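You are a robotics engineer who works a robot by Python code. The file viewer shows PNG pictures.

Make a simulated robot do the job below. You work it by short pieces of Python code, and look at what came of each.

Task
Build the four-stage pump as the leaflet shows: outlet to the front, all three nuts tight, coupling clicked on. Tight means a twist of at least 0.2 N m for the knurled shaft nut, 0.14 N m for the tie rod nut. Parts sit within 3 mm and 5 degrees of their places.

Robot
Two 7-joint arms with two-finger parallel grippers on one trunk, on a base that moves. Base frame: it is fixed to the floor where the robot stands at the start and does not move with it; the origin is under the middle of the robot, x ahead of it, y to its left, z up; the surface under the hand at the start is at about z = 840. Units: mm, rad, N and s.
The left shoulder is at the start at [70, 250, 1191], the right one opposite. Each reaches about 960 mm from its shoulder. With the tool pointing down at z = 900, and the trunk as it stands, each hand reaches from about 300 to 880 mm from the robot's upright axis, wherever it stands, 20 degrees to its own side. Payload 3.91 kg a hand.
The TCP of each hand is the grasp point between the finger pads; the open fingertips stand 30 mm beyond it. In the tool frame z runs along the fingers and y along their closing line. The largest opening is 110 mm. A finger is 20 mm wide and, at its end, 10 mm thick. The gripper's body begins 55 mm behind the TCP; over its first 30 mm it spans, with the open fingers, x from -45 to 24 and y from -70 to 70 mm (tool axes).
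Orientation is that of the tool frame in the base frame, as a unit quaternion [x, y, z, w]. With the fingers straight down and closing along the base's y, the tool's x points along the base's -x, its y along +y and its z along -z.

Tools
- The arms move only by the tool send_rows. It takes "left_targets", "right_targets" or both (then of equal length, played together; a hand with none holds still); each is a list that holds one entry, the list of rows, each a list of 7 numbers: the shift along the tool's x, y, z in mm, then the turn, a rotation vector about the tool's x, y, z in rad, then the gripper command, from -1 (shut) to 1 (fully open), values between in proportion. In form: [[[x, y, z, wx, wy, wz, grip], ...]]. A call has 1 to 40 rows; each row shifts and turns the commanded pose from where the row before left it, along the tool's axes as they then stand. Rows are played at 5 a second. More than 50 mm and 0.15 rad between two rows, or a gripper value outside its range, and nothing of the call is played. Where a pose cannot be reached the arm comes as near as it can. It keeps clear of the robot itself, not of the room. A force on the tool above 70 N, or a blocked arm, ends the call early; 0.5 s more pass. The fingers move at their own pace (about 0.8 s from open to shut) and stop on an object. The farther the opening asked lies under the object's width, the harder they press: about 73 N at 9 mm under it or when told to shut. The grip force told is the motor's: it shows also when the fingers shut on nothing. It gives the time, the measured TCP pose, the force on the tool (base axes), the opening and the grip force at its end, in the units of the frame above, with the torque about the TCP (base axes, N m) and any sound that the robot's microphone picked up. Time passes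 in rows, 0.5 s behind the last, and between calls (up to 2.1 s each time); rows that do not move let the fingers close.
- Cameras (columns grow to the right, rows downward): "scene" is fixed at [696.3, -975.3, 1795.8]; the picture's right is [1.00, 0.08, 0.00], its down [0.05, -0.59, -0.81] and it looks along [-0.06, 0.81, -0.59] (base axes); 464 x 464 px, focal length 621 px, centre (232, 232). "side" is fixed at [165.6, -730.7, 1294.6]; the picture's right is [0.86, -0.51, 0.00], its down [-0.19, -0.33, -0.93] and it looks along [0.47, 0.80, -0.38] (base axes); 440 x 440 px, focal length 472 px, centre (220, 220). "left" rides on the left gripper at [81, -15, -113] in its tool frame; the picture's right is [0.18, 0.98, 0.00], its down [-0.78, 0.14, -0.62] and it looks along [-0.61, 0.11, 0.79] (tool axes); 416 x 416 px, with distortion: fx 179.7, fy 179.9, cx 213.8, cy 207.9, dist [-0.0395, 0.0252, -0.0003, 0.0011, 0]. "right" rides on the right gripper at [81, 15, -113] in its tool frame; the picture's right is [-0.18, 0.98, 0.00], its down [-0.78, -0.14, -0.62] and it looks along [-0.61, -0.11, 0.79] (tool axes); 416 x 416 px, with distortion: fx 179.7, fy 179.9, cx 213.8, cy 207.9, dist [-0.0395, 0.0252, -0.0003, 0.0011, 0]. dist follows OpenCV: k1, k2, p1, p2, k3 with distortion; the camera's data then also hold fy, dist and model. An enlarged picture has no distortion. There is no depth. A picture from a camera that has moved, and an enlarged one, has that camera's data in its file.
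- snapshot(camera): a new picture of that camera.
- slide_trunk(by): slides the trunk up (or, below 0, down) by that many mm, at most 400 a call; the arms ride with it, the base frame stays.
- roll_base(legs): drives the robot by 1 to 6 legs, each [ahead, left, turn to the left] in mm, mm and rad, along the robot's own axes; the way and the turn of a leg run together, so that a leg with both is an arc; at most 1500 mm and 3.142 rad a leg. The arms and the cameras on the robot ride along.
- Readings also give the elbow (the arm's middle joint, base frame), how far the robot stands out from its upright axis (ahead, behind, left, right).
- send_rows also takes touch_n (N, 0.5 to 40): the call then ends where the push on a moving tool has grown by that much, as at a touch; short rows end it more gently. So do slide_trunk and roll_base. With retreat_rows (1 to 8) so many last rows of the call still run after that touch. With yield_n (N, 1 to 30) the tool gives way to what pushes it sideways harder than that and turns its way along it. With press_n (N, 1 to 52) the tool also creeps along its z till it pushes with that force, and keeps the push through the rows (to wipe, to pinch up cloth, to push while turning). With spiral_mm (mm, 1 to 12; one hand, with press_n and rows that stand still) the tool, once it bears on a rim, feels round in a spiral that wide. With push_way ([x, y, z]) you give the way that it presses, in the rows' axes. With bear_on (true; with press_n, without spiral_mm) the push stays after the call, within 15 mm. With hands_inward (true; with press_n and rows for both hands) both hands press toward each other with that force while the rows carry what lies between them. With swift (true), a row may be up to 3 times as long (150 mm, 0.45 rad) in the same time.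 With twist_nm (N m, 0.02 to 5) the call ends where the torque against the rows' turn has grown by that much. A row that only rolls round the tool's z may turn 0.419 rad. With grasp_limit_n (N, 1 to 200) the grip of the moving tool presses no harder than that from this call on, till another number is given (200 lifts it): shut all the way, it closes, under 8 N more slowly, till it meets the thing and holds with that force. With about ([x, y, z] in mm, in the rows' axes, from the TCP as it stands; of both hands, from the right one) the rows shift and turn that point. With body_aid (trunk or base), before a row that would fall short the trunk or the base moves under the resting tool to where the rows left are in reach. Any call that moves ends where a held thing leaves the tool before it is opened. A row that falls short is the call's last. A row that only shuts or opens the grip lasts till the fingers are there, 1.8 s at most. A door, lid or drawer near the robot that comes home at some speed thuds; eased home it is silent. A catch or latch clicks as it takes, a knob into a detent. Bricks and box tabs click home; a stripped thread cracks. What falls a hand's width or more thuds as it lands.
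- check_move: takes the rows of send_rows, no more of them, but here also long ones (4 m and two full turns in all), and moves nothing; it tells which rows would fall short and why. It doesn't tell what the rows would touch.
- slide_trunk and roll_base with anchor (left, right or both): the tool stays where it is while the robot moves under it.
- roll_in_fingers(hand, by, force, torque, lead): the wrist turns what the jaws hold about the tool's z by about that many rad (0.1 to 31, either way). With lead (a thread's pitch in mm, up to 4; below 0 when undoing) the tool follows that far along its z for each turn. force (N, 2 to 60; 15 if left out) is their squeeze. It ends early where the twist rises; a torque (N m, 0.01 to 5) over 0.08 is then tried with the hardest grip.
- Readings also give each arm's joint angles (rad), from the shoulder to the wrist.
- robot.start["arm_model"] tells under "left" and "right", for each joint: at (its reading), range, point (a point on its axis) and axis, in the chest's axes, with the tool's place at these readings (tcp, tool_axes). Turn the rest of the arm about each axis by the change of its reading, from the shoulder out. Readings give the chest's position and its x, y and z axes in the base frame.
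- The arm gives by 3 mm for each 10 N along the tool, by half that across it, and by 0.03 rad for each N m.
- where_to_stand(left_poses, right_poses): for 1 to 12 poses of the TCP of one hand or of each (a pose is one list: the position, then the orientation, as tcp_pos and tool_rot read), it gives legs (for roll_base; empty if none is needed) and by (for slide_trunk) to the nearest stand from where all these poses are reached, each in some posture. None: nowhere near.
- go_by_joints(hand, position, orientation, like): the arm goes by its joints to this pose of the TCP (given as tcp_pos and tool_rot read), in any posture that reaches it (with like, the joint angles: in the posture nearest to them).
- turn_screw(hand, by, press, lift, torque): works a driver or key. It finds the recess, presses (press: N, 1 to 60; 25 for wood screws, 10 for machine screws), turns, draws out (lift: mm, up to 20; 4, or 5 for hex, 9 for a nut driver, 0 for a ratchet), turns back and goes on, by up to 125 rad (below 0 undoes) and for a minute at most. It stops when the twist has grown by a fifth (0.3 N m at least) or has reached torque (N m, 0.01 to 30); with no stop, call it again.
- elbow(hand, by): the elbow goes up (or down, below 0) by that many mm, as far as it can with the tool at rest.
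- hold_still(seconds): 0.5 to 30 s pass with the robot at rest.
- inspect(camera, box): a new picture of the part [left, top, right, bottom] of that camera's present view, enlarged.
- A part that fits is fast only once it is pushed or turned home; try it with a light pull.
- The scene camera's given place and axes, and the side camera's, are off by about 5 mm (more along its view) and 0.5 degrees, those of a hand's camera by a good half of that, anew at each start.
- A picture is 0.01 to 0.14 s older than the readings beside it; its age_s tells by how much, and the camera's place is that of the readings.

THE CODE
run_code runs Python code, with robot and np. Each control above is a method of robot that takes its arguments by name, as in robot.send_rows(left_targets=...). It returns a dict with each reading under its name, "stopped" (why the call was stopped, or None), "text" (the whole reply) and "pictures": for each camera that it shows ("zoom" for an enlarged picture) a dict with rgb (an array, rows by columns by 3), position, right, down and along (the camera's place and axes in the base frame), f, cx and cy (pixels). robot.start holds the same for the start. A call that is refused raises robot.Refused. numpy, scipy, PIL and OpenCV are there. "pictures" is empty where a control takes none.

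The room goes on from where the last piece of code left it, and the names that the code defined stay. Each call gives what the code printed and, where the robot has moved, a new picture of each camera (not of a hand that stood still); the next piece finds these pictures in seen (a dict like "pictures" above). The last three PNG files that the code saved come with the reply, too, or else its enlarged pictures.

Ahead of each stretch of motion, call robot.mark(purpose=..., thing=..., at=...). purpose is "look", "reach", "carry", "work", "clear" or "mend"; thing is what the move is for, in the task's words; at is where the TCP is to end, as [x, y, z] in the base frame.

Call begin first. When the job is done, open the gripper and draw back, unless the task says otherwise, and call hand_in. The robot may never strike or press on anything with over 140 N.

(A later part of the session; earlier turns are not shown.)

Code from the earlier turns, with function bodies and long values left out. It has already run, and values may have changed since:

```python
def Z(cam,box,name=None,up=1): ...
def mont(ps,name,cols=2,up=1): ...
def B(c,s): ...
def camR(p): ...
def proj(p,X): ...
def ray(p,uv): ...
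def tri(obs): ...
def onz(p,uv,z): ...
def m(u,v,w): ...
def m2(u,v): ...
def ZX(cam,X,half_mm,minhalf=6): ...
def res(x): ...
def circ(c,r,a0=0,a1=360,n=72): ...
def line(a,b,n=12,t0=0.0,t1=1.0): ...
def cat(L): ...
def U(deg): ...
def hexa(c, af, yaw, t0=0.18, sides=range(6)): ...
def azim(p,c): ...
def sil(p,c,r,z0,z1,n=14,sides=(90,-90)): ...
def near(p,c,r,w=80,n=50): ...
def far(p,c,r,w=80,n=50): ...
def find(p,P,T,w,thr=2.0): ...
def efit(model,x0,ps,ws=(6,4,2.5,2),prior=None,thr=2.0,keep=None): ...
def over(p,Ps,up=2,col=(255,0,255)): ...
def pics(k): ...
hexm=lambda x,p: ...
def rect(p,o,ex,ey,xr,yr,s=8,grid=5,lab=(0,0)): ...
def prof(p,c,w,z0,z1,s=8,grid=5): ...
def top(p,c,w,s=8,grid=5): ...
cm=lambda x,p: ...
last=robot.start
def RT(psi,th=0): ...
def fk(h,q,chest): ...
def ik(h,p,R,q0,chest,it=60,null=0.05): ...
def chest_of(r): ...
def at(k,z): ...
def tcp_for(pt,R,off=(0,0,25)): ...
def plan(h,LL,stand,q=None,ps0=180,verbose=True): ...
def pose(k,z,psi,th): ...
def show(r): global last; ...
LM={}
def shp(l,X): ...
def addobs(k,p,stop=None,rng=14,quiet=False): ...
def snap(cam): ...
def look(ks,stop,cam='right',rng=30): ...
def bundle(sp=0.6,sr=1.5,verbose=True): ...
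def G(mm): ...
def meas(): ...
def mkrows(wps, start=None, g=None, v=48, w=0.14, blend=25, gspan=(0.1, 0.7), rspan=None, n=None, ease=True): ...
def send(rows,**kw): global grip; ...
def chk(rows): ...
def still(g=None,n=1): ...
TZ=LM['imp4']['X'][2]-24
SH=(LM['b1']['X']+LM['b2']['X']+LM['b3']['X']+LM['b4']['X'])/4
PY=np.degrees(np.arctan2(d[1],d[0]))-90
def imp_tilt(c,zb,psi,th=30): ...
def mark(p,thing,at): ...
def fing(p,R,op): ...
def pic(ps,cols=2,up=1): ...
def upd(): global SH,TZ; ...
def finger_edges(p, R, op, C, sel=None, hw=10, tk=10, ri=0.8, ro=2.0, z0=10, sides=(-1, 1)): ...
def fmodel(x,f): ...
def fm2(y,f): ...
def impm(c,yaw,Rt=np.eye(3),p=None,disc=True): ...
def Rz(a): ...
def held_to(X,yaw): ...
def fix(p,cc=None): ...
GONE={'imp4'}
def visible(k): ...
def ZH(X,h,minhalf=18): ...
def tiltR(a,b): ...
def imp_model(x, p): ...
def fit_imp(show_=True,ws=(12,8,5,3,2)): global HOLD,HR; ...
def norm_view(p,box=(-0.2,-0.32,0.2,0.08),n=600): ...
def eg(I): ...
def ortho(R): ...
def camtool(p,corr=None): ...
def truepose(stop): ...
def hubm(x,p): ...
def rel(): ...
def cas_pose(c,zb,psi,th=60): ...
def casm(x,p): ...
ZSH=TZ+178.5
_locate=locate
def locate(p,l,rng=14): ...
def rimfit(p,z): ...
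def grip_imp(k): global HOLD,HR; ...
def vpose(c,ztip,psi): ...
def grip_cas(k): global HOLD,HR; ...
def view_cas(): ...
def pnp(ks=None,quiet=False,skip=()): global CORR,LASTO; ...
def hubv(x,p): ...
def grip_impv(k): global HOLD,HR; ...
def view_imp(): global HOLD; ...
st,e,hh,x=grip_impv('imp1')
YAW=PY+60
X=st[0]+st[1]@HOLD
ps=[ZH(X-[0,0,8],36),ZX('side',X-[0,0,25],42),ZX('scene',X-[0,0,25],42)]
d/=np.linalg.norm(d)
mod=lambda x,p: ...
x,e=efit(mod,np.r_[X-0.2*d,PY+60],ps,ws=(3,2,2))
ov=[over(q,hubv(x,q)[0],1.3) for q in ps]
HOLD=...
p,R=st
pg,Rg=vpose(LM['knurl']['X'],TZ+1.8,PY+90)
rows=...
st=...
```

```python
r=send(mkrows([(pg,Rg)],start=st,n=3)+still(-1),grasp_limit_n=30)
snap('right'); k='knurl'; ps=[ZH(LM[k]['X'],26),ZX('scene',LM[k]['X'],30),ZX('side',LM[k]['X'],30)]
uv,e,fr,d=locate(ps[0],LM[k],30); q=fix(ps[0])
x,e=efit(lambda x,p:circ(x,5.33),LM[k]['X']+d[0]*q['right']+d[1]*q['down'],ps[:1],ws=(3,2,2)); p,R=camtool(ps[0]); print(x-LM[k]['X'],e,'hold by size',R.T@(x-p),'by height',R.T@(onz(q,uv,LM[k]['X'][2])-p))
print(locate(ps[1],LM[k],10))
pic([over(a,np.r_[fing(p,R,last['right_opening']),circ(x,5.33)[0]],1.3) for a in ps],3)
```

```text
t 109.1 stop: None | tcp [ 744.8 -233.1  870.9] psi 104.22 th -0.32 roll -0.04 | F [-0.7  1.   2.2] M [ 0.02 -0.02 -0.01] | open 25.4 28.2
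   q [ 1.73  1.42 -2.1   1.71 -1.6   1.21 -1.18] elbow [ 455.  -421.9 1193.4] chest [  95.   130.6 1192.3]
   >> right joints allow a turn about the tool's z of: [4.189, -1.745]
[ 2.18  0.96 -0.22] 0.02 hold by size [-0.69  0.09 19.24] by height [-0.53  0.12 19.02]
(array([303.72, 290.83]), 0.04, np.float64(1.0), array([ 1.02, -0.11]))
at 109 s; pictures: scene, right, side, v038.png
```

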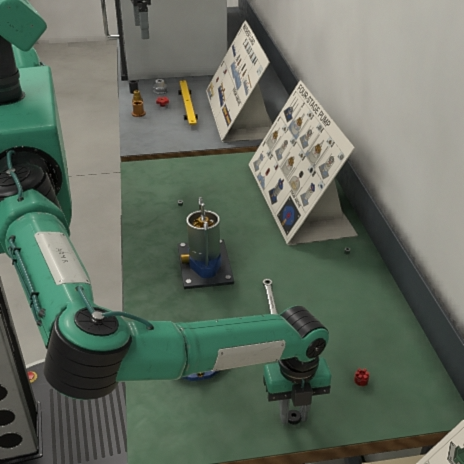

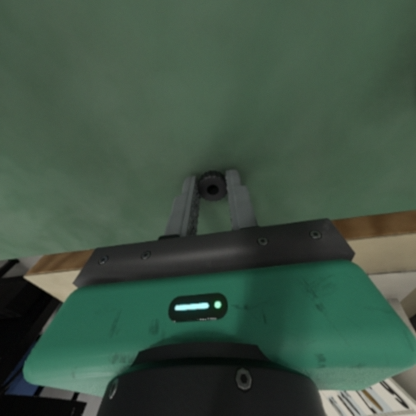

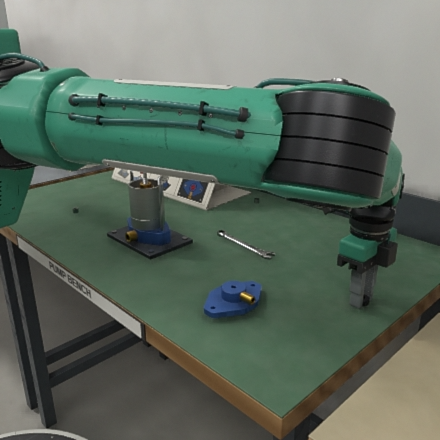

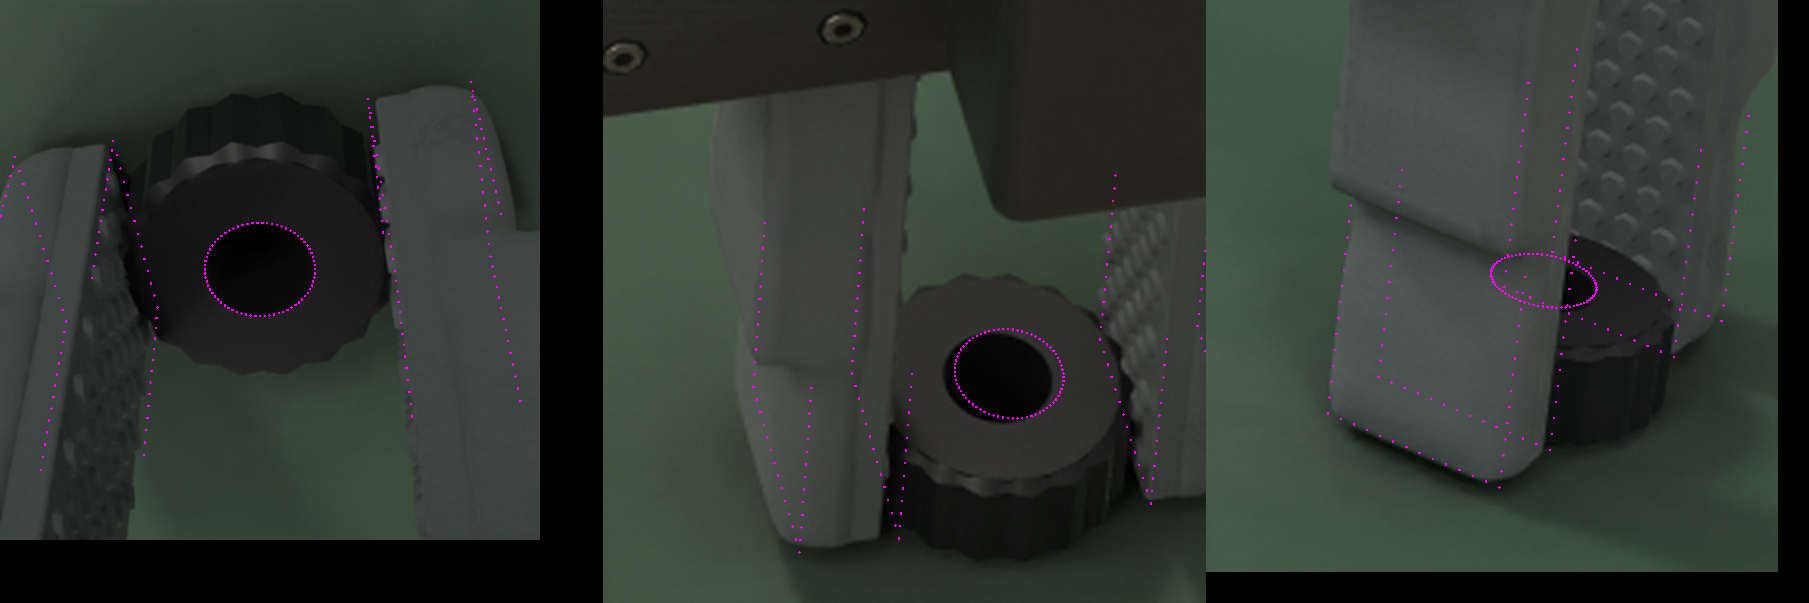

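```python
HOLD=np.array([-0.65,0.1,19.2]); GONE.add('knurl'); R=camtool(ps[0])[1]; HR=R.T@Rz(np.degrees(np.arctan2(R[0,1],-R[1,1])))
st=(LM['knurl']['X']+[1,0.25,0]-R@HOLD,R); p=st[0]; YAW=PY+180
pt,Rt=held_to(SH+[0,0,ZSH+12+7],YAW)
mark('carry','knurled shaft nut onto the shaft',held_to(SH+[0,0,TZ+161],YAW)[0])
rows=mkrows([(p+[0,0,60],R),(pt+[45,-95,18],Rz(-12)@Rt),(pt+[0,0,24],Rt),(pt,Rt)],start=st,blend=30,v=42)
def view_ring(rad,dz=12):
    X=st[0]+st[1]@HOLD; ps=[ZH(X,30),ZX('side',X-[0,0,dz],34),ZX('scene',X-[0,0,dz],34)]
    uv,e,fr,d=_locate(ps[0],dict(X=X,shape=('circ',rad)),8); print('   in-hand shift',d,e,fr)
    pic([over(q,circ(X,rad)[0],1.3) for q in ps],3); return ps
if 'every row' in chk(rows):
    r=send(rows); pnp(); st=rel(); ps=view_ring(5.33)
```

```text
check: every row is in reach
t 113.6 stop: None | tcp [ 523.2  204.6 1057.5] psi 193.55 th -0.60 roll 0.16 | F [-0.9  0.3 -0.3] M [ 0.03 -0.01  0.  ] | open 25.4 28.5
   q [ 1.92  0.56 -1.78  2.17 -1.34  1.39 -1.47] elbow [ 625.2 -151.3 1309. ] chest [  95.6  132.1 1191.9]
   >> right joints allow a turn about the tool's z of: [5.061, -1.571]
pnp [('b1', 0.03), ('b2', 0.02), ('hB', 0.03), ('rodL', 0.04), ('rodR', 0.02)] dropped [] corr [ 0.46 -1.64 -0.37  0.22  0.33 -1.62] true-read [ 1.39  0.7  -0.84]
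   part off [ -2.14  -2.4  197.94] yaw err -0.26 tilt [ 0.23 -0.15] true-read [ 1.39  0.7  -0.84]
   in-hand shift [0.01 0.01] 0.25 0.9861111111111112
at 114 s; pictures: scene, right, side, v039.png
```

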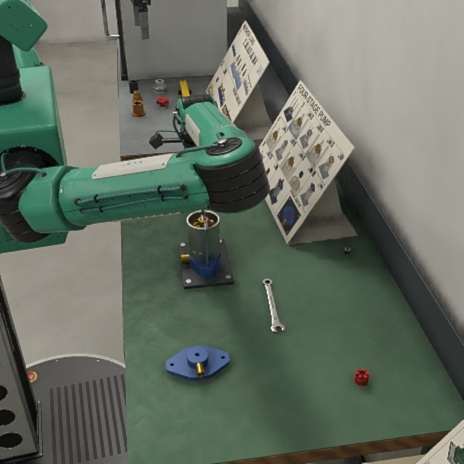

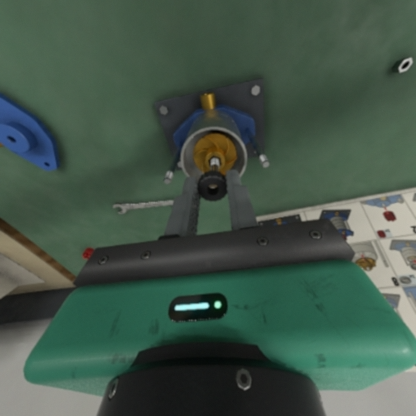

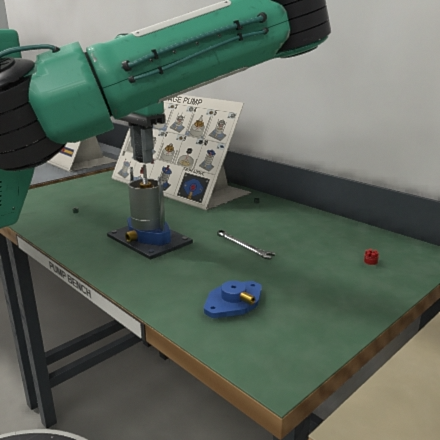

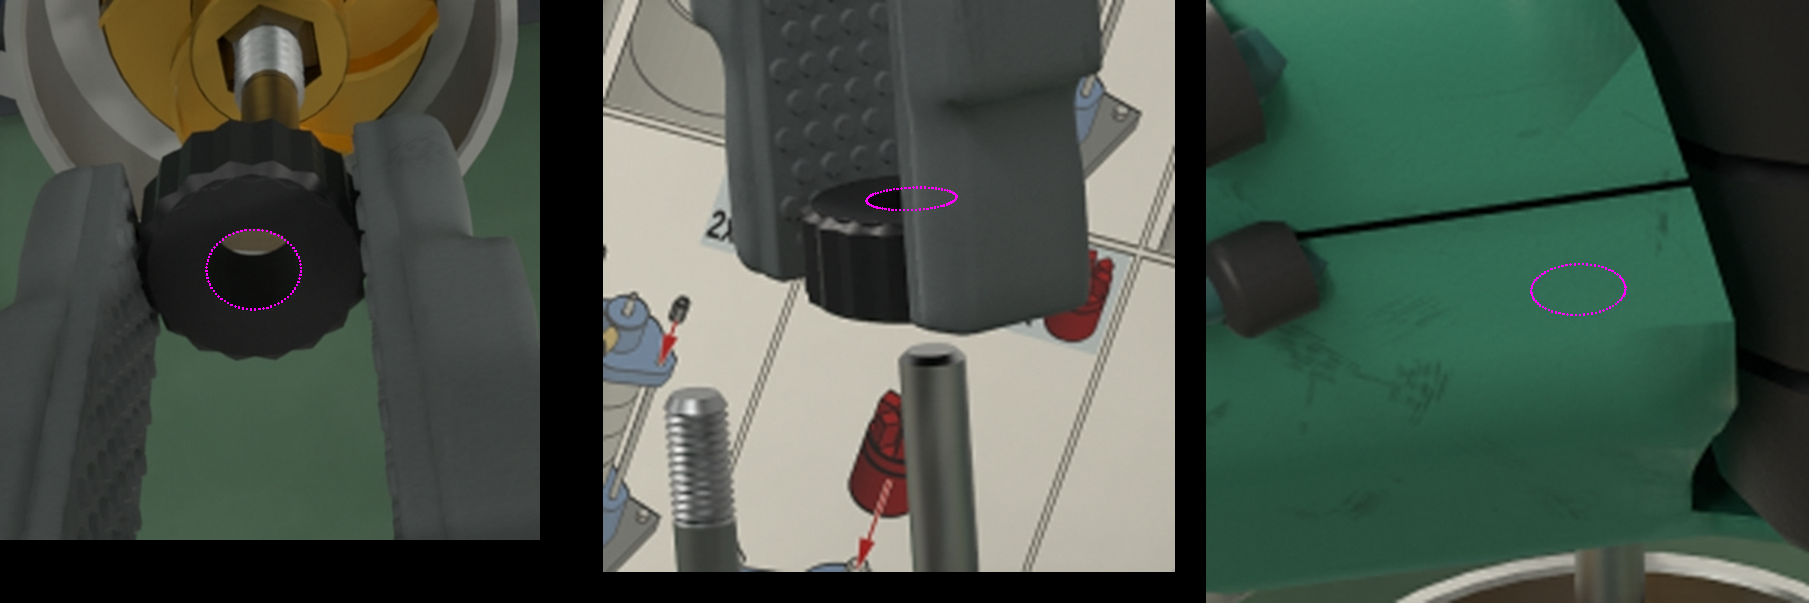

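```python
HR=RT(0,0).T
off=(st[0]+st[1]@HOLD-SH)*[1,1,0]; aim=SH+0.15*off
r=send(mkrows([held_to(aim+[0,0,TZ+194],YAW),held_to(aim+[0,0,TZ+148],YAW)],start=st,n=15,blend=0,ease=False),touch_n=6)
st=rel(); ps=view_ring(5.33)
```

```text
t 117.3 stop: stopped in row 15 (right hand): the force on the tool changed by as much as was asked; the commanded pose now lies on the row's line, as far along as the tool got | tcp [ 526.1  208.  1012.2] psi 194.02 th 0.10 roll 0.13 | F [-1.8 -1.3 -1. ] M [ 0.01  0.05 -0.01] | open 25.4 28.9
   q [ 1.84  0.55 -1.83  2.16 -1.44  1.35 -1.46] elbow [ 633.  -142.1 1279.8] chest [  95.1  132.  1191.8]
   >> right joints allow a turn about the tool's z of: [4.538, -1.396]
   >> stopped in row 15 (right hand): the force on the tool changed by as much as was asked; the commanded pose now lies on the row's line, as far along as the tool got
   part off [  0.12   0.14 152.67] yaw err 0.28 tilt [0.09 0.15] true-read [ 0.99 -0.1  -0.8 ]
   in-hand shift [-0.14 -0.23] 0.25 0.7638888888888888
at 117 s; pictures: scene, right, side, v040.png
```

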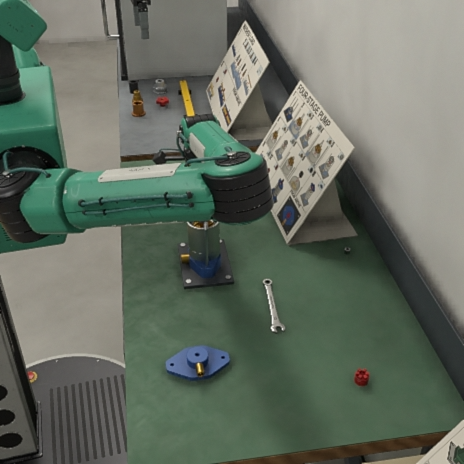

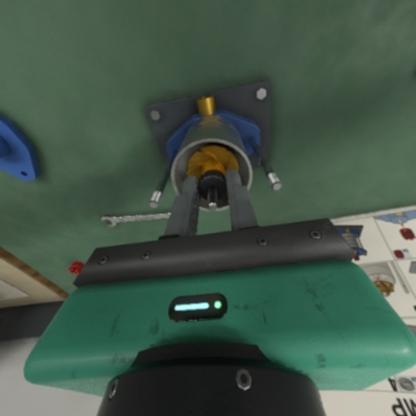

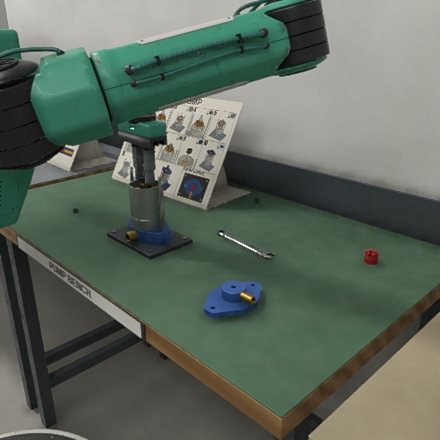

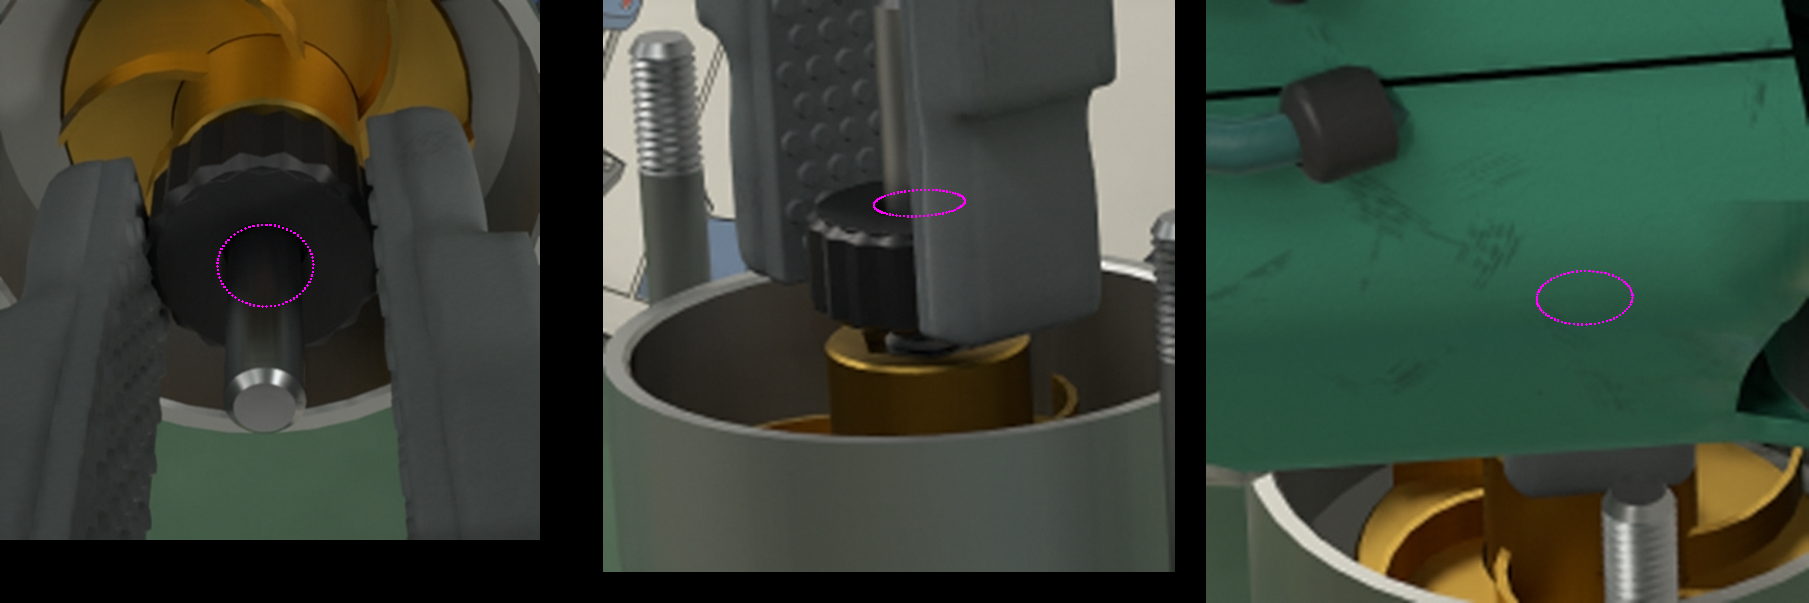

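```python
HOLD=np.array([-0.45,0.0,19.2])
mark('work','screw the knurled shaft nut tight',st[0]-[0,0,4.7])
rows=[[0,0,0,0,0,np.pi/9,-1]]*9
try: r=send(rows,press_n=4,twist_nm=0.2,about=[-0.45,0,0])
except robot.Refused as ex: print(ex)
pnp(); st=rel(); ps=view_ring(5.33)
```

```text
t 119.6 stop: None | tcp [ 527.3  206.7 1011.3] psi 14.14 th 0.11 roll 0.01 | F [-3.5  0.2  0.9] M [-0.01 -0.03  0.02] | open 25.4 27.4
   q [ 1.9   0.53 -1.89  2.15 -1.42  1.3   1.67] elbow [ 625.8 -137.2 1301. ] chest [  95.6  133.4 1190.7]
   >> right joints allow a turn about the tool's z of: [1.745, -4.538]
pnp [('nut1', 0.04), ('b3', 0.07), ('b4', 0.07), ('shaft', 0.03), ('rodL', 0.04), ('rodR', 0.05)] dropped [] corr [-0.23 -2.9  -0.79  0.46 -0.08 -0.17] true-read [ 0.72  1.57 -0.63]
   part off [  0.1    0.09 151.94] yaw err 0.16 tilt [-0.08 -0.12] true-read [ 0.72  1.57 -0.63]
   in-hand shift [ 0.08 -0.01] 0.21 0.7638888888888888
at 120 s; pictures: scene, right, side, v041.png
```

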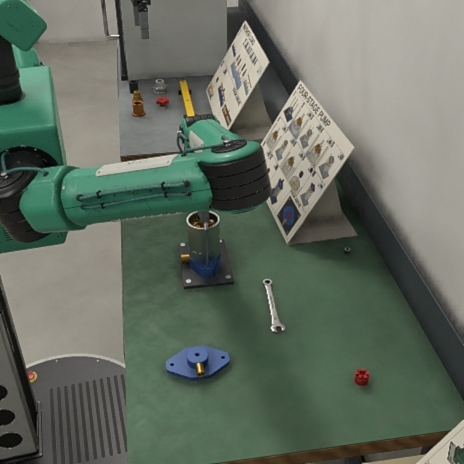

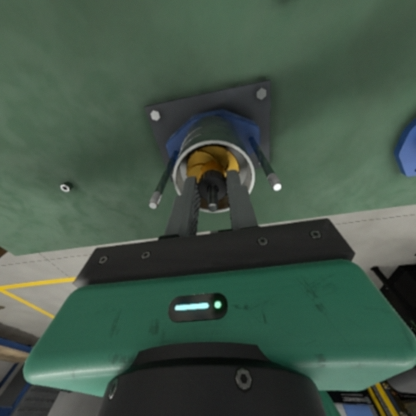

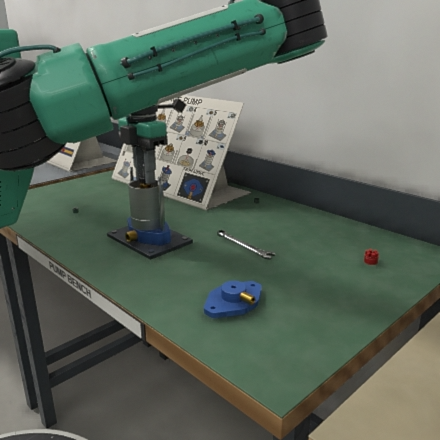

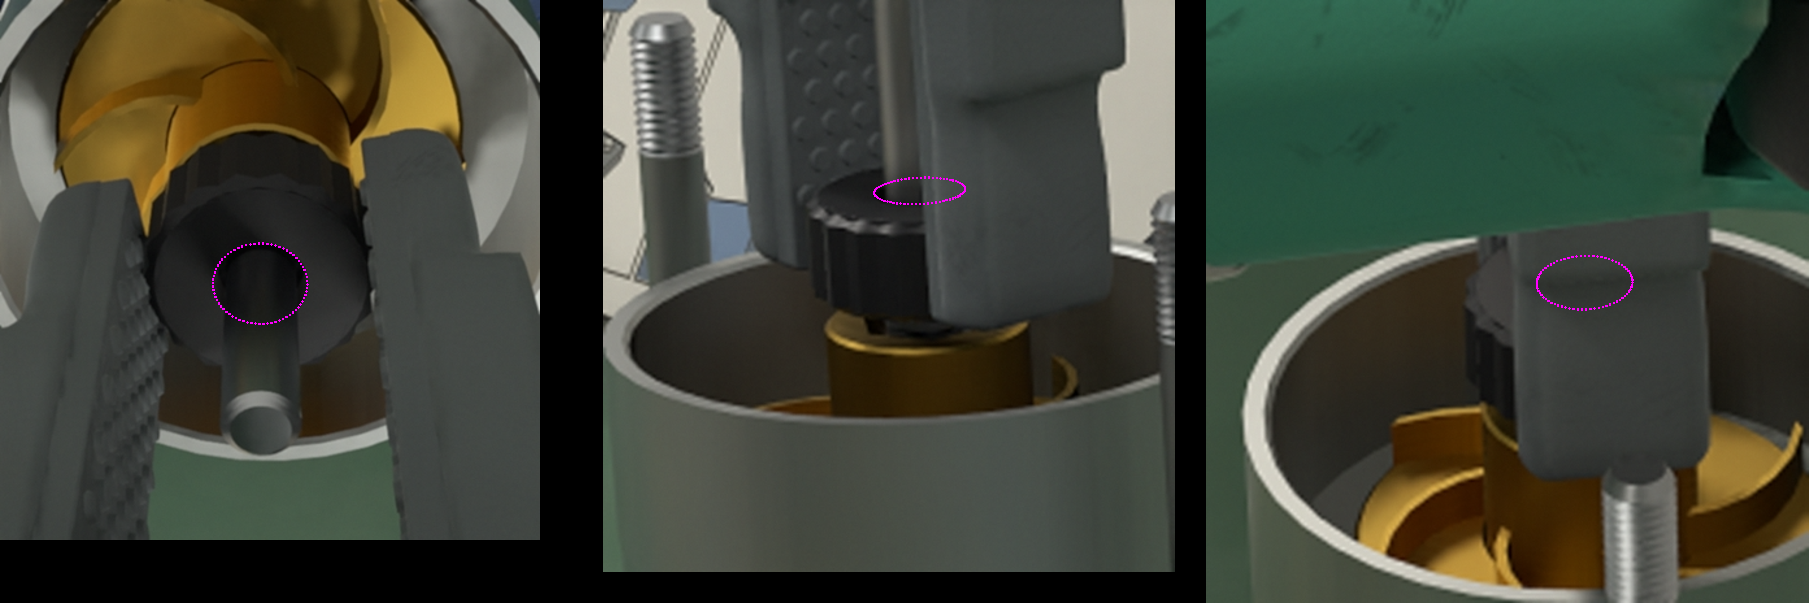

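```python
r=show(robot.roll_in_fingers(hand='right',by=24,force=20,torque=0.32,lead=1.5))
print({k:v for k,v in r.items() if not k.startswith(('left','right_','text','pict','chest'))})
grip=G(r['right_opening'])
pnp(); st=rel(); ps=view_ring(5.33)
```

```text
t 168.1 stop: the twist at the wrist rose to the torque asked for | tcp [ 526.1  209.3 1008.5] psi 56.62 th 0.05 roll -0.10 | F [-0.2  0.8 -0.2] M [0.04 0.   0.  ] | open 40.0 0.1
   q [ 1.4   0.55 -1.37  2.16 -1.63  1.74  0.95] elbow [ 636.6 -142.3 1133.5] chest [  95.5  132.8 1191.4]
   >> fingers rolled: 16.022
   >> strokes: 8
   >> stopped: the twist at the wrist rose to the torque asked for
{'stopped': 'the twist at the wrist rose to the torque asked for', 't': 168.1, 'trunk travel left (down, up)': [-627.0, 313.0], 'robot x, y, heading': [90.1, 129.6, 0.355], 'stands out': [533.0, 290.0, 685.0, 515.0], 'fingers rolled': 16.022, 'strokes': 8}
pnp [('b1', 0.03), ('b3', 0.04), ('b4', 0.04), ('shaft', 0.03), ('rodL', 0.03)] dropped [] corr [ 0.01 -3.03 -0.69 -1.33 -1.4  -1.87] true-read [ 0.7  -1.27 -1.02]
   part off [ -1.    -0.33 148.75] yaw err -17.29 tilt [0.19 0.09] true-read [ 0.71 -1.27 -1.01]
   in-hand shift [ 0.59 -0.72] 0.29 0.7777777777777778
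at 168 s; pictures: scene, right, side, v042.png
```

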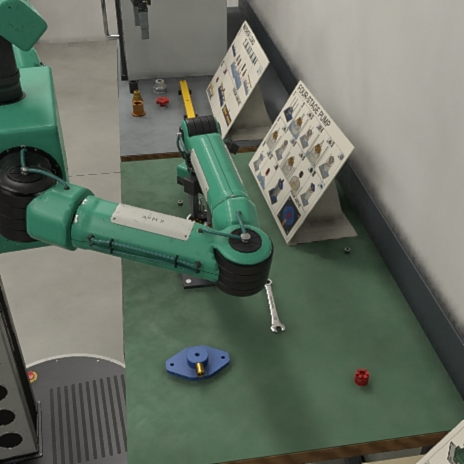

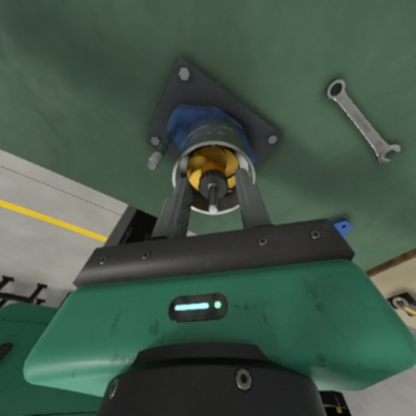

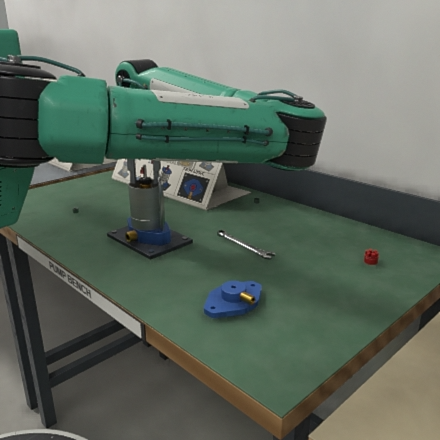

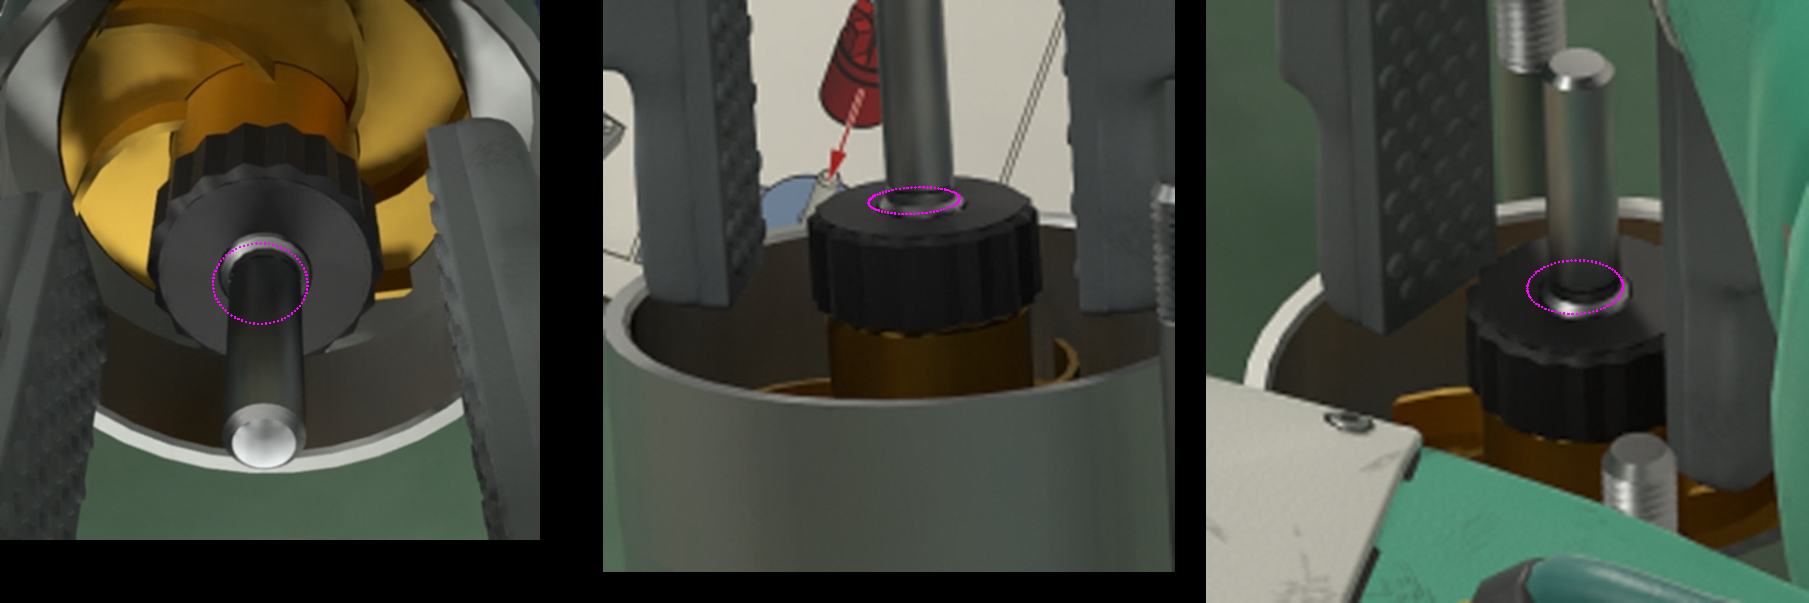

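```python
x,e=efit(lambda x,p:near(p,SH+[0,0,TZ+x[0]],5.33,120),[148],ps[1:],ws=(3,2,2)); print('nut top',x,e)
p,R=st
HC=(LM['hA']['X']+LM['hB']['X'])/2; d=LM['hB']['X']-LM['hA']['X']; HY=np.degrees(np.arctan2(d[1],d[0])); print(HC,HY,HC[2]-TZ)
pg,Rg=vpose(HC,TZ+16,HY+90)
rows=mkrows([(p+[0,0,68],R),(p+[8,-115,60],Rz(15)@R),(pg+[0,0,85],Rg),(pg+[0,0,7],Rg)],start=st,g=G(64),gspan=(0.4,0.7),blend=26,v=42)
if 'every row' in chk(rows):
    mark('reach','blue pump head with the outlet',pg)
    r=send(rows); st=pnp(); print(st[0]-pg)
    pic([over(q,fing(*st,64),1.3) for q in [ZH(HC,80),ZX('scene',SH+[0,0,TZ+140],50),ZX('side',HC,70)]],3)
```

```text
nut top [148.36] 0.6
[ 552.03 -118.83  853.54] 15.430077523057074 14.008494968587343
check: every row is in reach
t 171.9 stop: None | tcp [ 551.8 -117.4  891. ] psi 105.53 th 0.32 roll 0.04 | F [ 0.1 -0.1 -0.3] M [0.   0.01 0.04] | open 64.2 0.1
   q [ 1.05  1.55 -1.44  2.37 -1.86  1.31 -0.63] elbow [ 407.4 -448.3 1186.5] chest [  96.3  130.1 1195.4]
   >> right joints allow a turn about the tool's z of: [3.491, -2.269]
pnp [('hB', 0.0)] dropped [] corr [ 0.94 -0.9  -0.06 -0.18  0.21  0.1 ] true-read [ 0.94 -0.7   1.88]
[0.72 0.73 7.35]
at 172 s; pictures: scene, right, side, v043.png
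```

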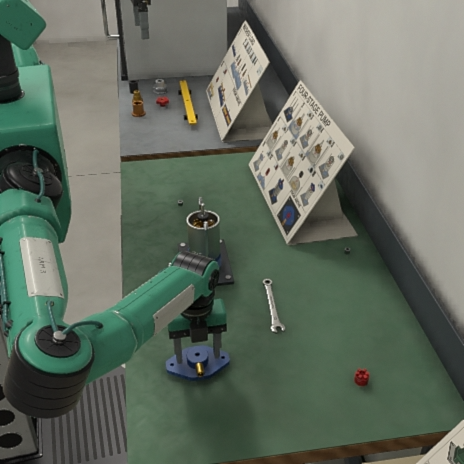

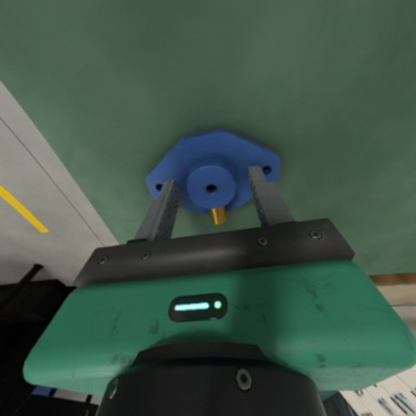

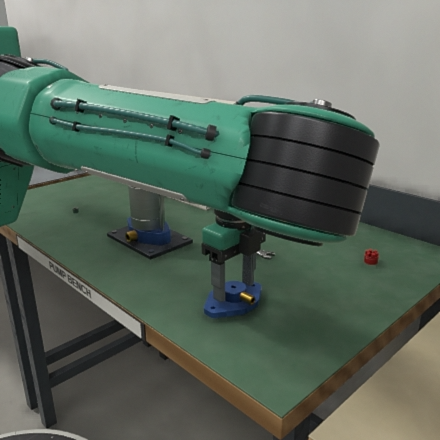

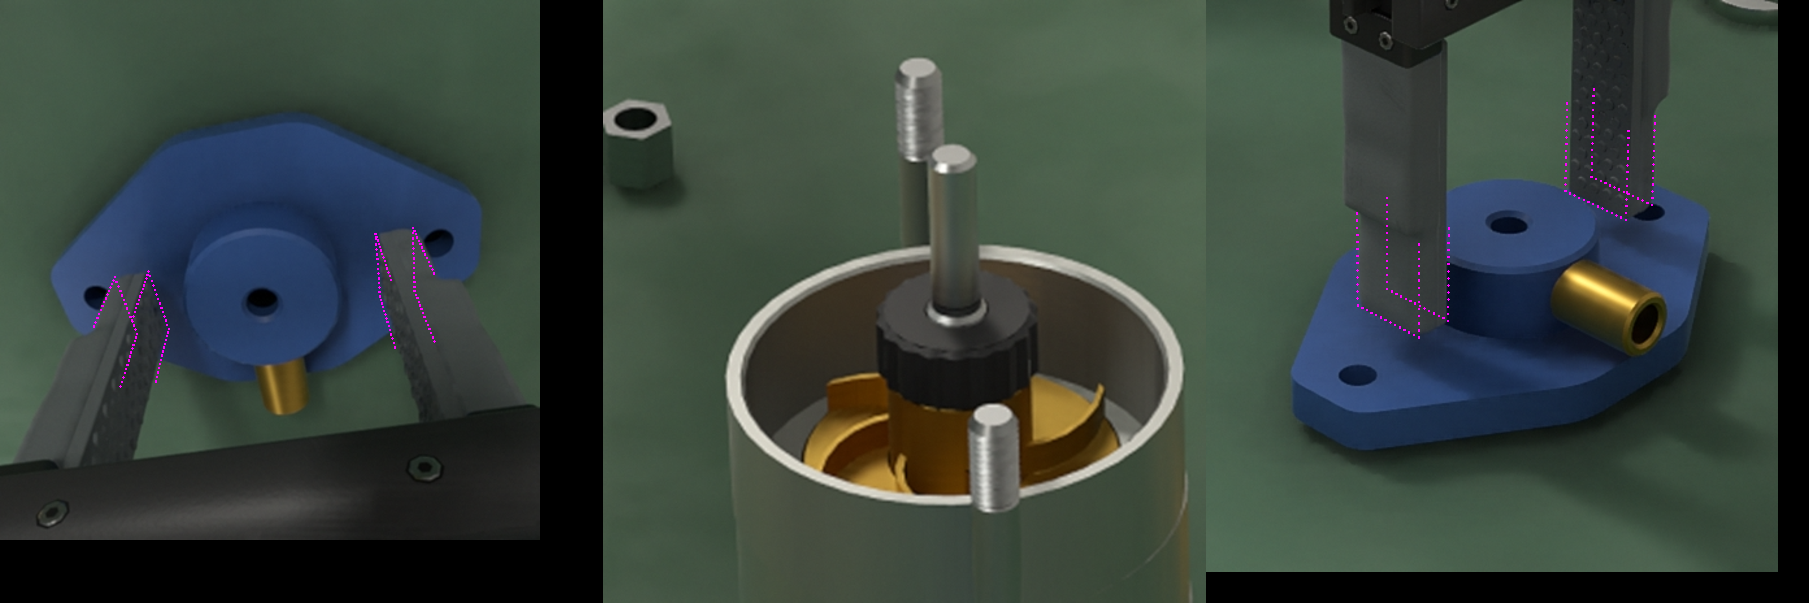

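```python
x3,e=efit(lambda x,p:circ([x[0],x[1],TZ+136.05],38.03,n=140),SH[:2]+[-0.3,-0.8],[ZX('scene',SH+[0,0,TZ+140],50)],ws=(4,2,2)); print('casing 3',x3-SH[:2],e)
r=send(mkrows([(pg,Rg)],start=st,n=3)+still(-1),grasp_limit_n=65)
def headm(x,p): return cat([circ(x[:3]+s*52.06*U(x[3]),4.4) for s in(-1,1)])
snap('right'); ps=[ZH(LM[k]['X'],20) for k in('hA','hB')]
x0=[]
for q_,k in zip(ps,('hA','hB')):
    uv,e,fr,d=locate(q_,LM[k],30); x0.append(onz(fix(q_),uv,HC[2])); print(e,fr,d)
d=x0[1]-x0[0]
x,e=efit(headm,[*(x0[0]+x0[1])/2,np.degrees(np.arctan2(d[1],d[0]))],ps,ws=(8,4,2,2)); p,R=camtool(ps[0]); print(x[:3]-HC,x[3],e)
HOLD=R.T@(x[:3]-p); HR=R.T@Rz(x[3]); print(HOLD); GONE|={'hA','hB'}; st=(HC-R@HOLD,R)
pic([over(q,headm(x,q)[0],1.3) for q in ps+[ZH(HC,75)]],3)
```

```text
casing 3 [-0.53 -1.07] 0.03
t 173.7 stop: None | tcp [ 551.5 -119.1  883.7] psi 105.44 th -0.25 roll 0.05 | F [-0.3  2.   2.6] M [ 0.05 -0.02  0.  ] | open 42.2 67.7
   q [ 1.04  1.54 -1.45  2.37 -1.89  1.29 -0.62] elbow [ 412.7 -443.4 1180.8] chest [  96.2  130.5 1195.4]
   >> right joints allow a turn about the tool's z of: [3.491, -2.269]
0.52 1.0 [1.01 0.74]
0.7 1.0 [1.24 1.06]
[ 1.22 -0.45  0.83] 15.203575461018835 0.52
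[ 1.17  0.07 30.13]
at 174 s; pictures: scene, right, side, v044.png
```

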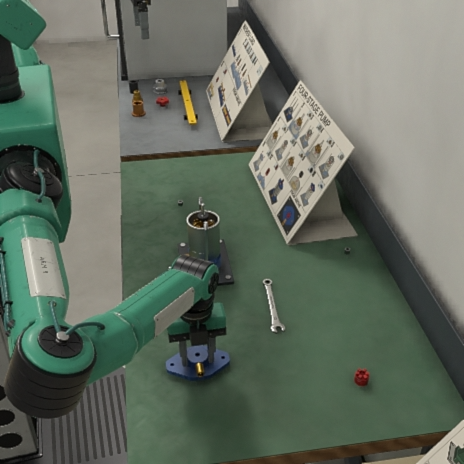

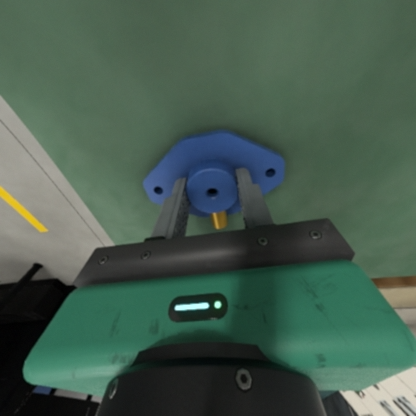

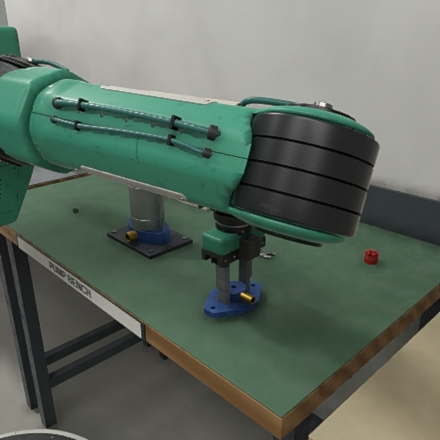

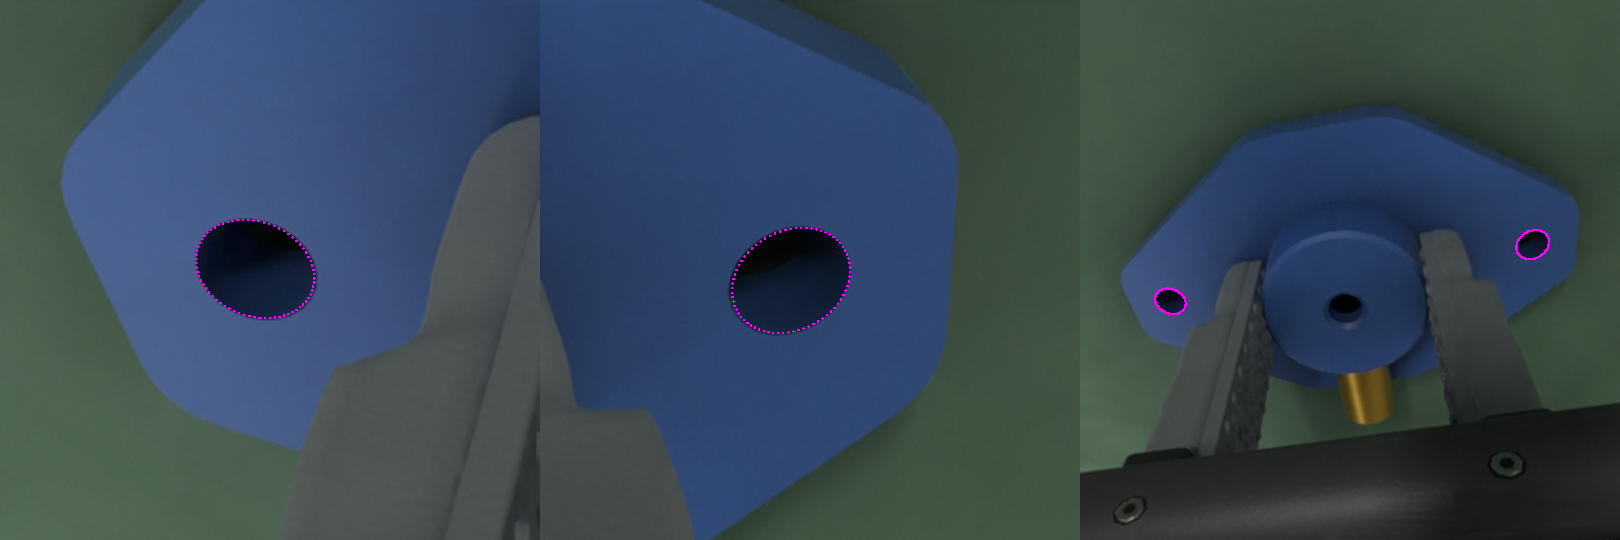

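```python
def headm(x,p): return cat([circ(x[:3]+s*52.03*U(x[3]),4.48) for s in(-1,1)])
def view_head():
    global HOLD,HR
    p,R=st; X=p+R@HOLD; Rp=R@HR
    ps=[ZH(X+s*52*Rp[:,0],20) for s in(-1,1)]
    def mod(x,p):
        P,T=headm([0,0,0,x[3]],p); return x[:3]+P@Rp.T,T@Rp.T
    x,e=efit(mod,[*X,0],ps,ws=(5,3,2,2)); print('   in-hand change',R.T@(x[:3]-X),x[3],e)
    s1=ZX('side',X-[0,0,10],75); s2=ZX('scene',X-[0,0,10],75)
    pic([over(q,mod(x,q)[0],1.3) for q in [ZH(X,75),s1,s2]],3); return x,e
p,R=st; YAW=PY-90
pt,Rt=held_to(SH+[0,0,TZ+184],YAW)
mark('carry','pump head onto the tie rods, outlet to the front',held_to(SH+[0,0,TZ+146],YAW)[0])
rows=mkrows([(p+[0,0,60],R),(pt+[8,-150,34],Rz(30)@Rt),(pt+[0,0,38],Rt),(pt,Rt)],start=st,blend=26,v=38)
if 'every row' in chk(rows):
    r=send(rows); pnp(); st=rel(); x,e=view_head()
```

```text
check: every row is in reach
t 177.6 stop: None | tcp [ 525.7  209.5 1055.1] psi 14.25 th -0.58 roll 0.04 | F [-1.3 -0.5 -6. ] M [-0.05  0.01  0.02] | open 42.4 67.5
   q [ 1.63  0.56 -1.45  2.14 -1.44  1.67  1.7 ] elbow [ 639.4 -141.2 1210.4] chest [  95.8  132.8 1184.7]
   >> right joints allow a turn about the tool's z of: [1.222, -4.712]
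pnp [('nut1', 0.04), ('b3', 0.06), ('b4', 0.1)] dropped [] corr [-1.32 -0.97 -0.47  0.24 -0.44  0.15] true-read [ 0.17  0.12 -0.29]
   part off [ -0.73   1.72 185.15] yaw err -29.87 tilt [0.03 0.24] true-read [ 0.17  0.12 -0.29]
   in-hand change [-0.04 -0.    0.2 ] 0.05105574458751231 0.26
at 178 s; pictures: scene, right, side, v045.png
```

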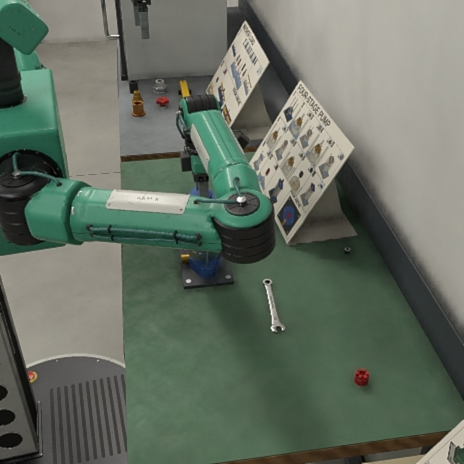

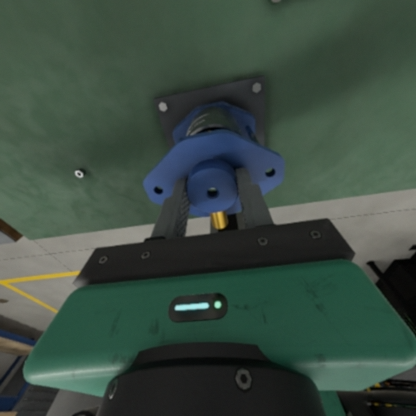

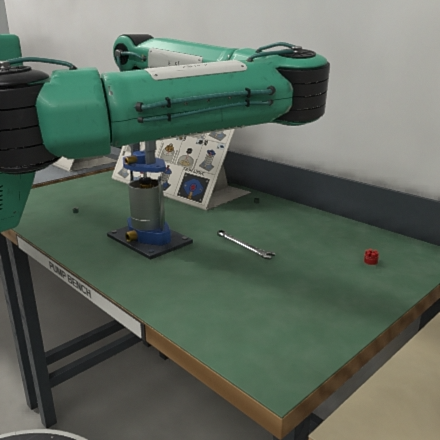

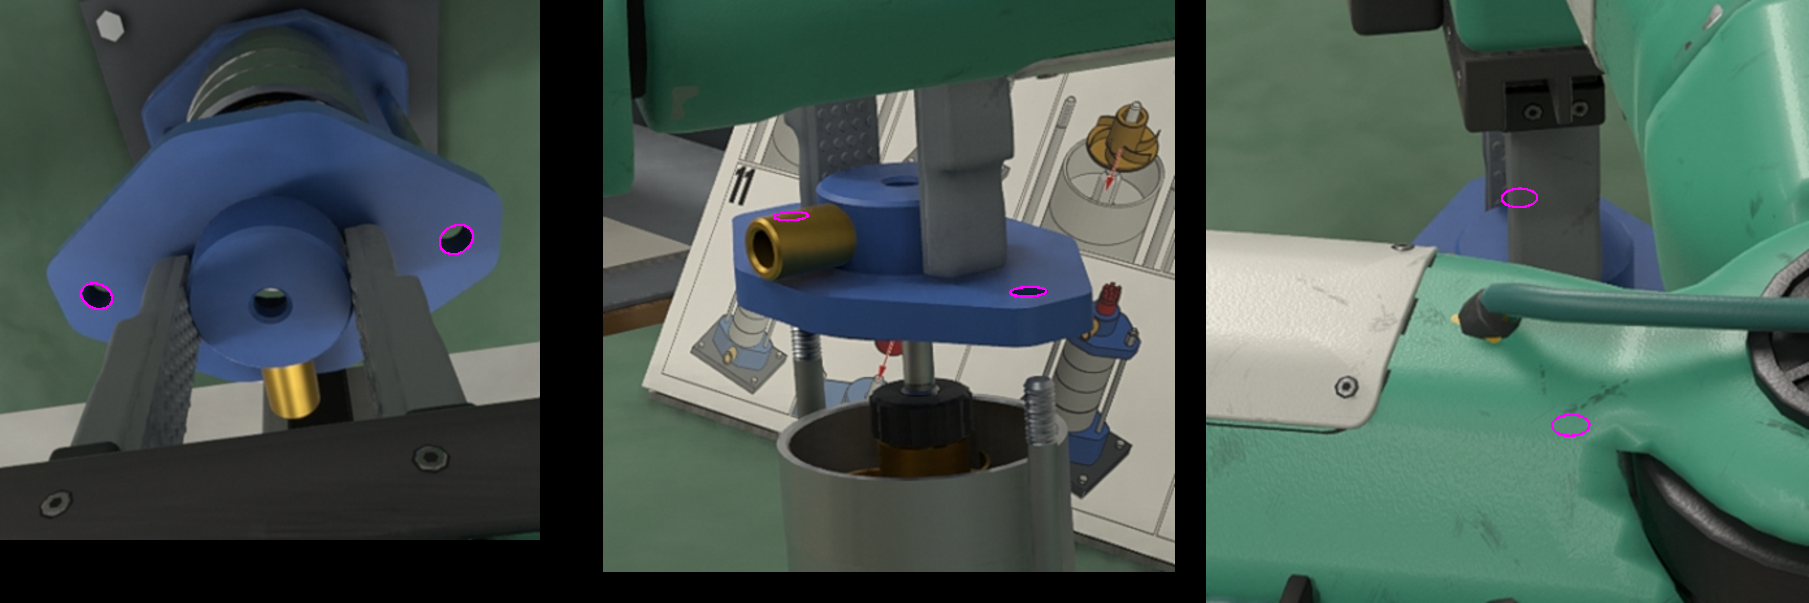

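```python
HOLD=st[1].T@(x[:3]-st[0]); HR=HR@Rz(x[3])
off=(st[0]+st[1]@HOLD-SH)*[1,1,0]; aim=SH+0.1*off
r=send(mkrows([held_to(aim+[0,0,TZ+181],YAW),held_to(aim+[0,0,TZ+140],YAW)],start=st,n=18,blend=0,ease=False),touch_n=12)
st=rel(); x,e=view_head()
```

```text
t 181.8 stop: stopped in row 18 (right hand): the force on the tool changed by as much as was asked; the commanded pose now lies on the row's line, as far along as the tool got | tcp [ 526.3  207.2 1015.2] psi 14.14 th -0.14 roll 0.21 | F [-2.5 -1.3 -5.2] M [-0.01  0.09 -0.11] | open 42.4 67.9
   q [ 1.57  0.56 -1.5   2.15 -1.53  1.63  1.7 ] elbow [ 638.1 -146.1 1185. ] chest [  94.9  132.5 1185.1]
   >> right joints allow a turn about the tool's z of: [1.222, -4.538]
   >> stopped in row 18 (right hand): the force on the tool changed by as much as was asked; the commanded pose now lies on the row's line, as far along as the tool got
   part off [  0.55   0.26 146.2 ] yaw err -29.92 tilt [-0.04  0.  ] true-read [0.76 1.01 0.86]
   in-hand change [ 0.2  -0.16 -0.43] 0.11158385143126241 0.28
at 182 s; pictures: scene, right, side, v046.png
```

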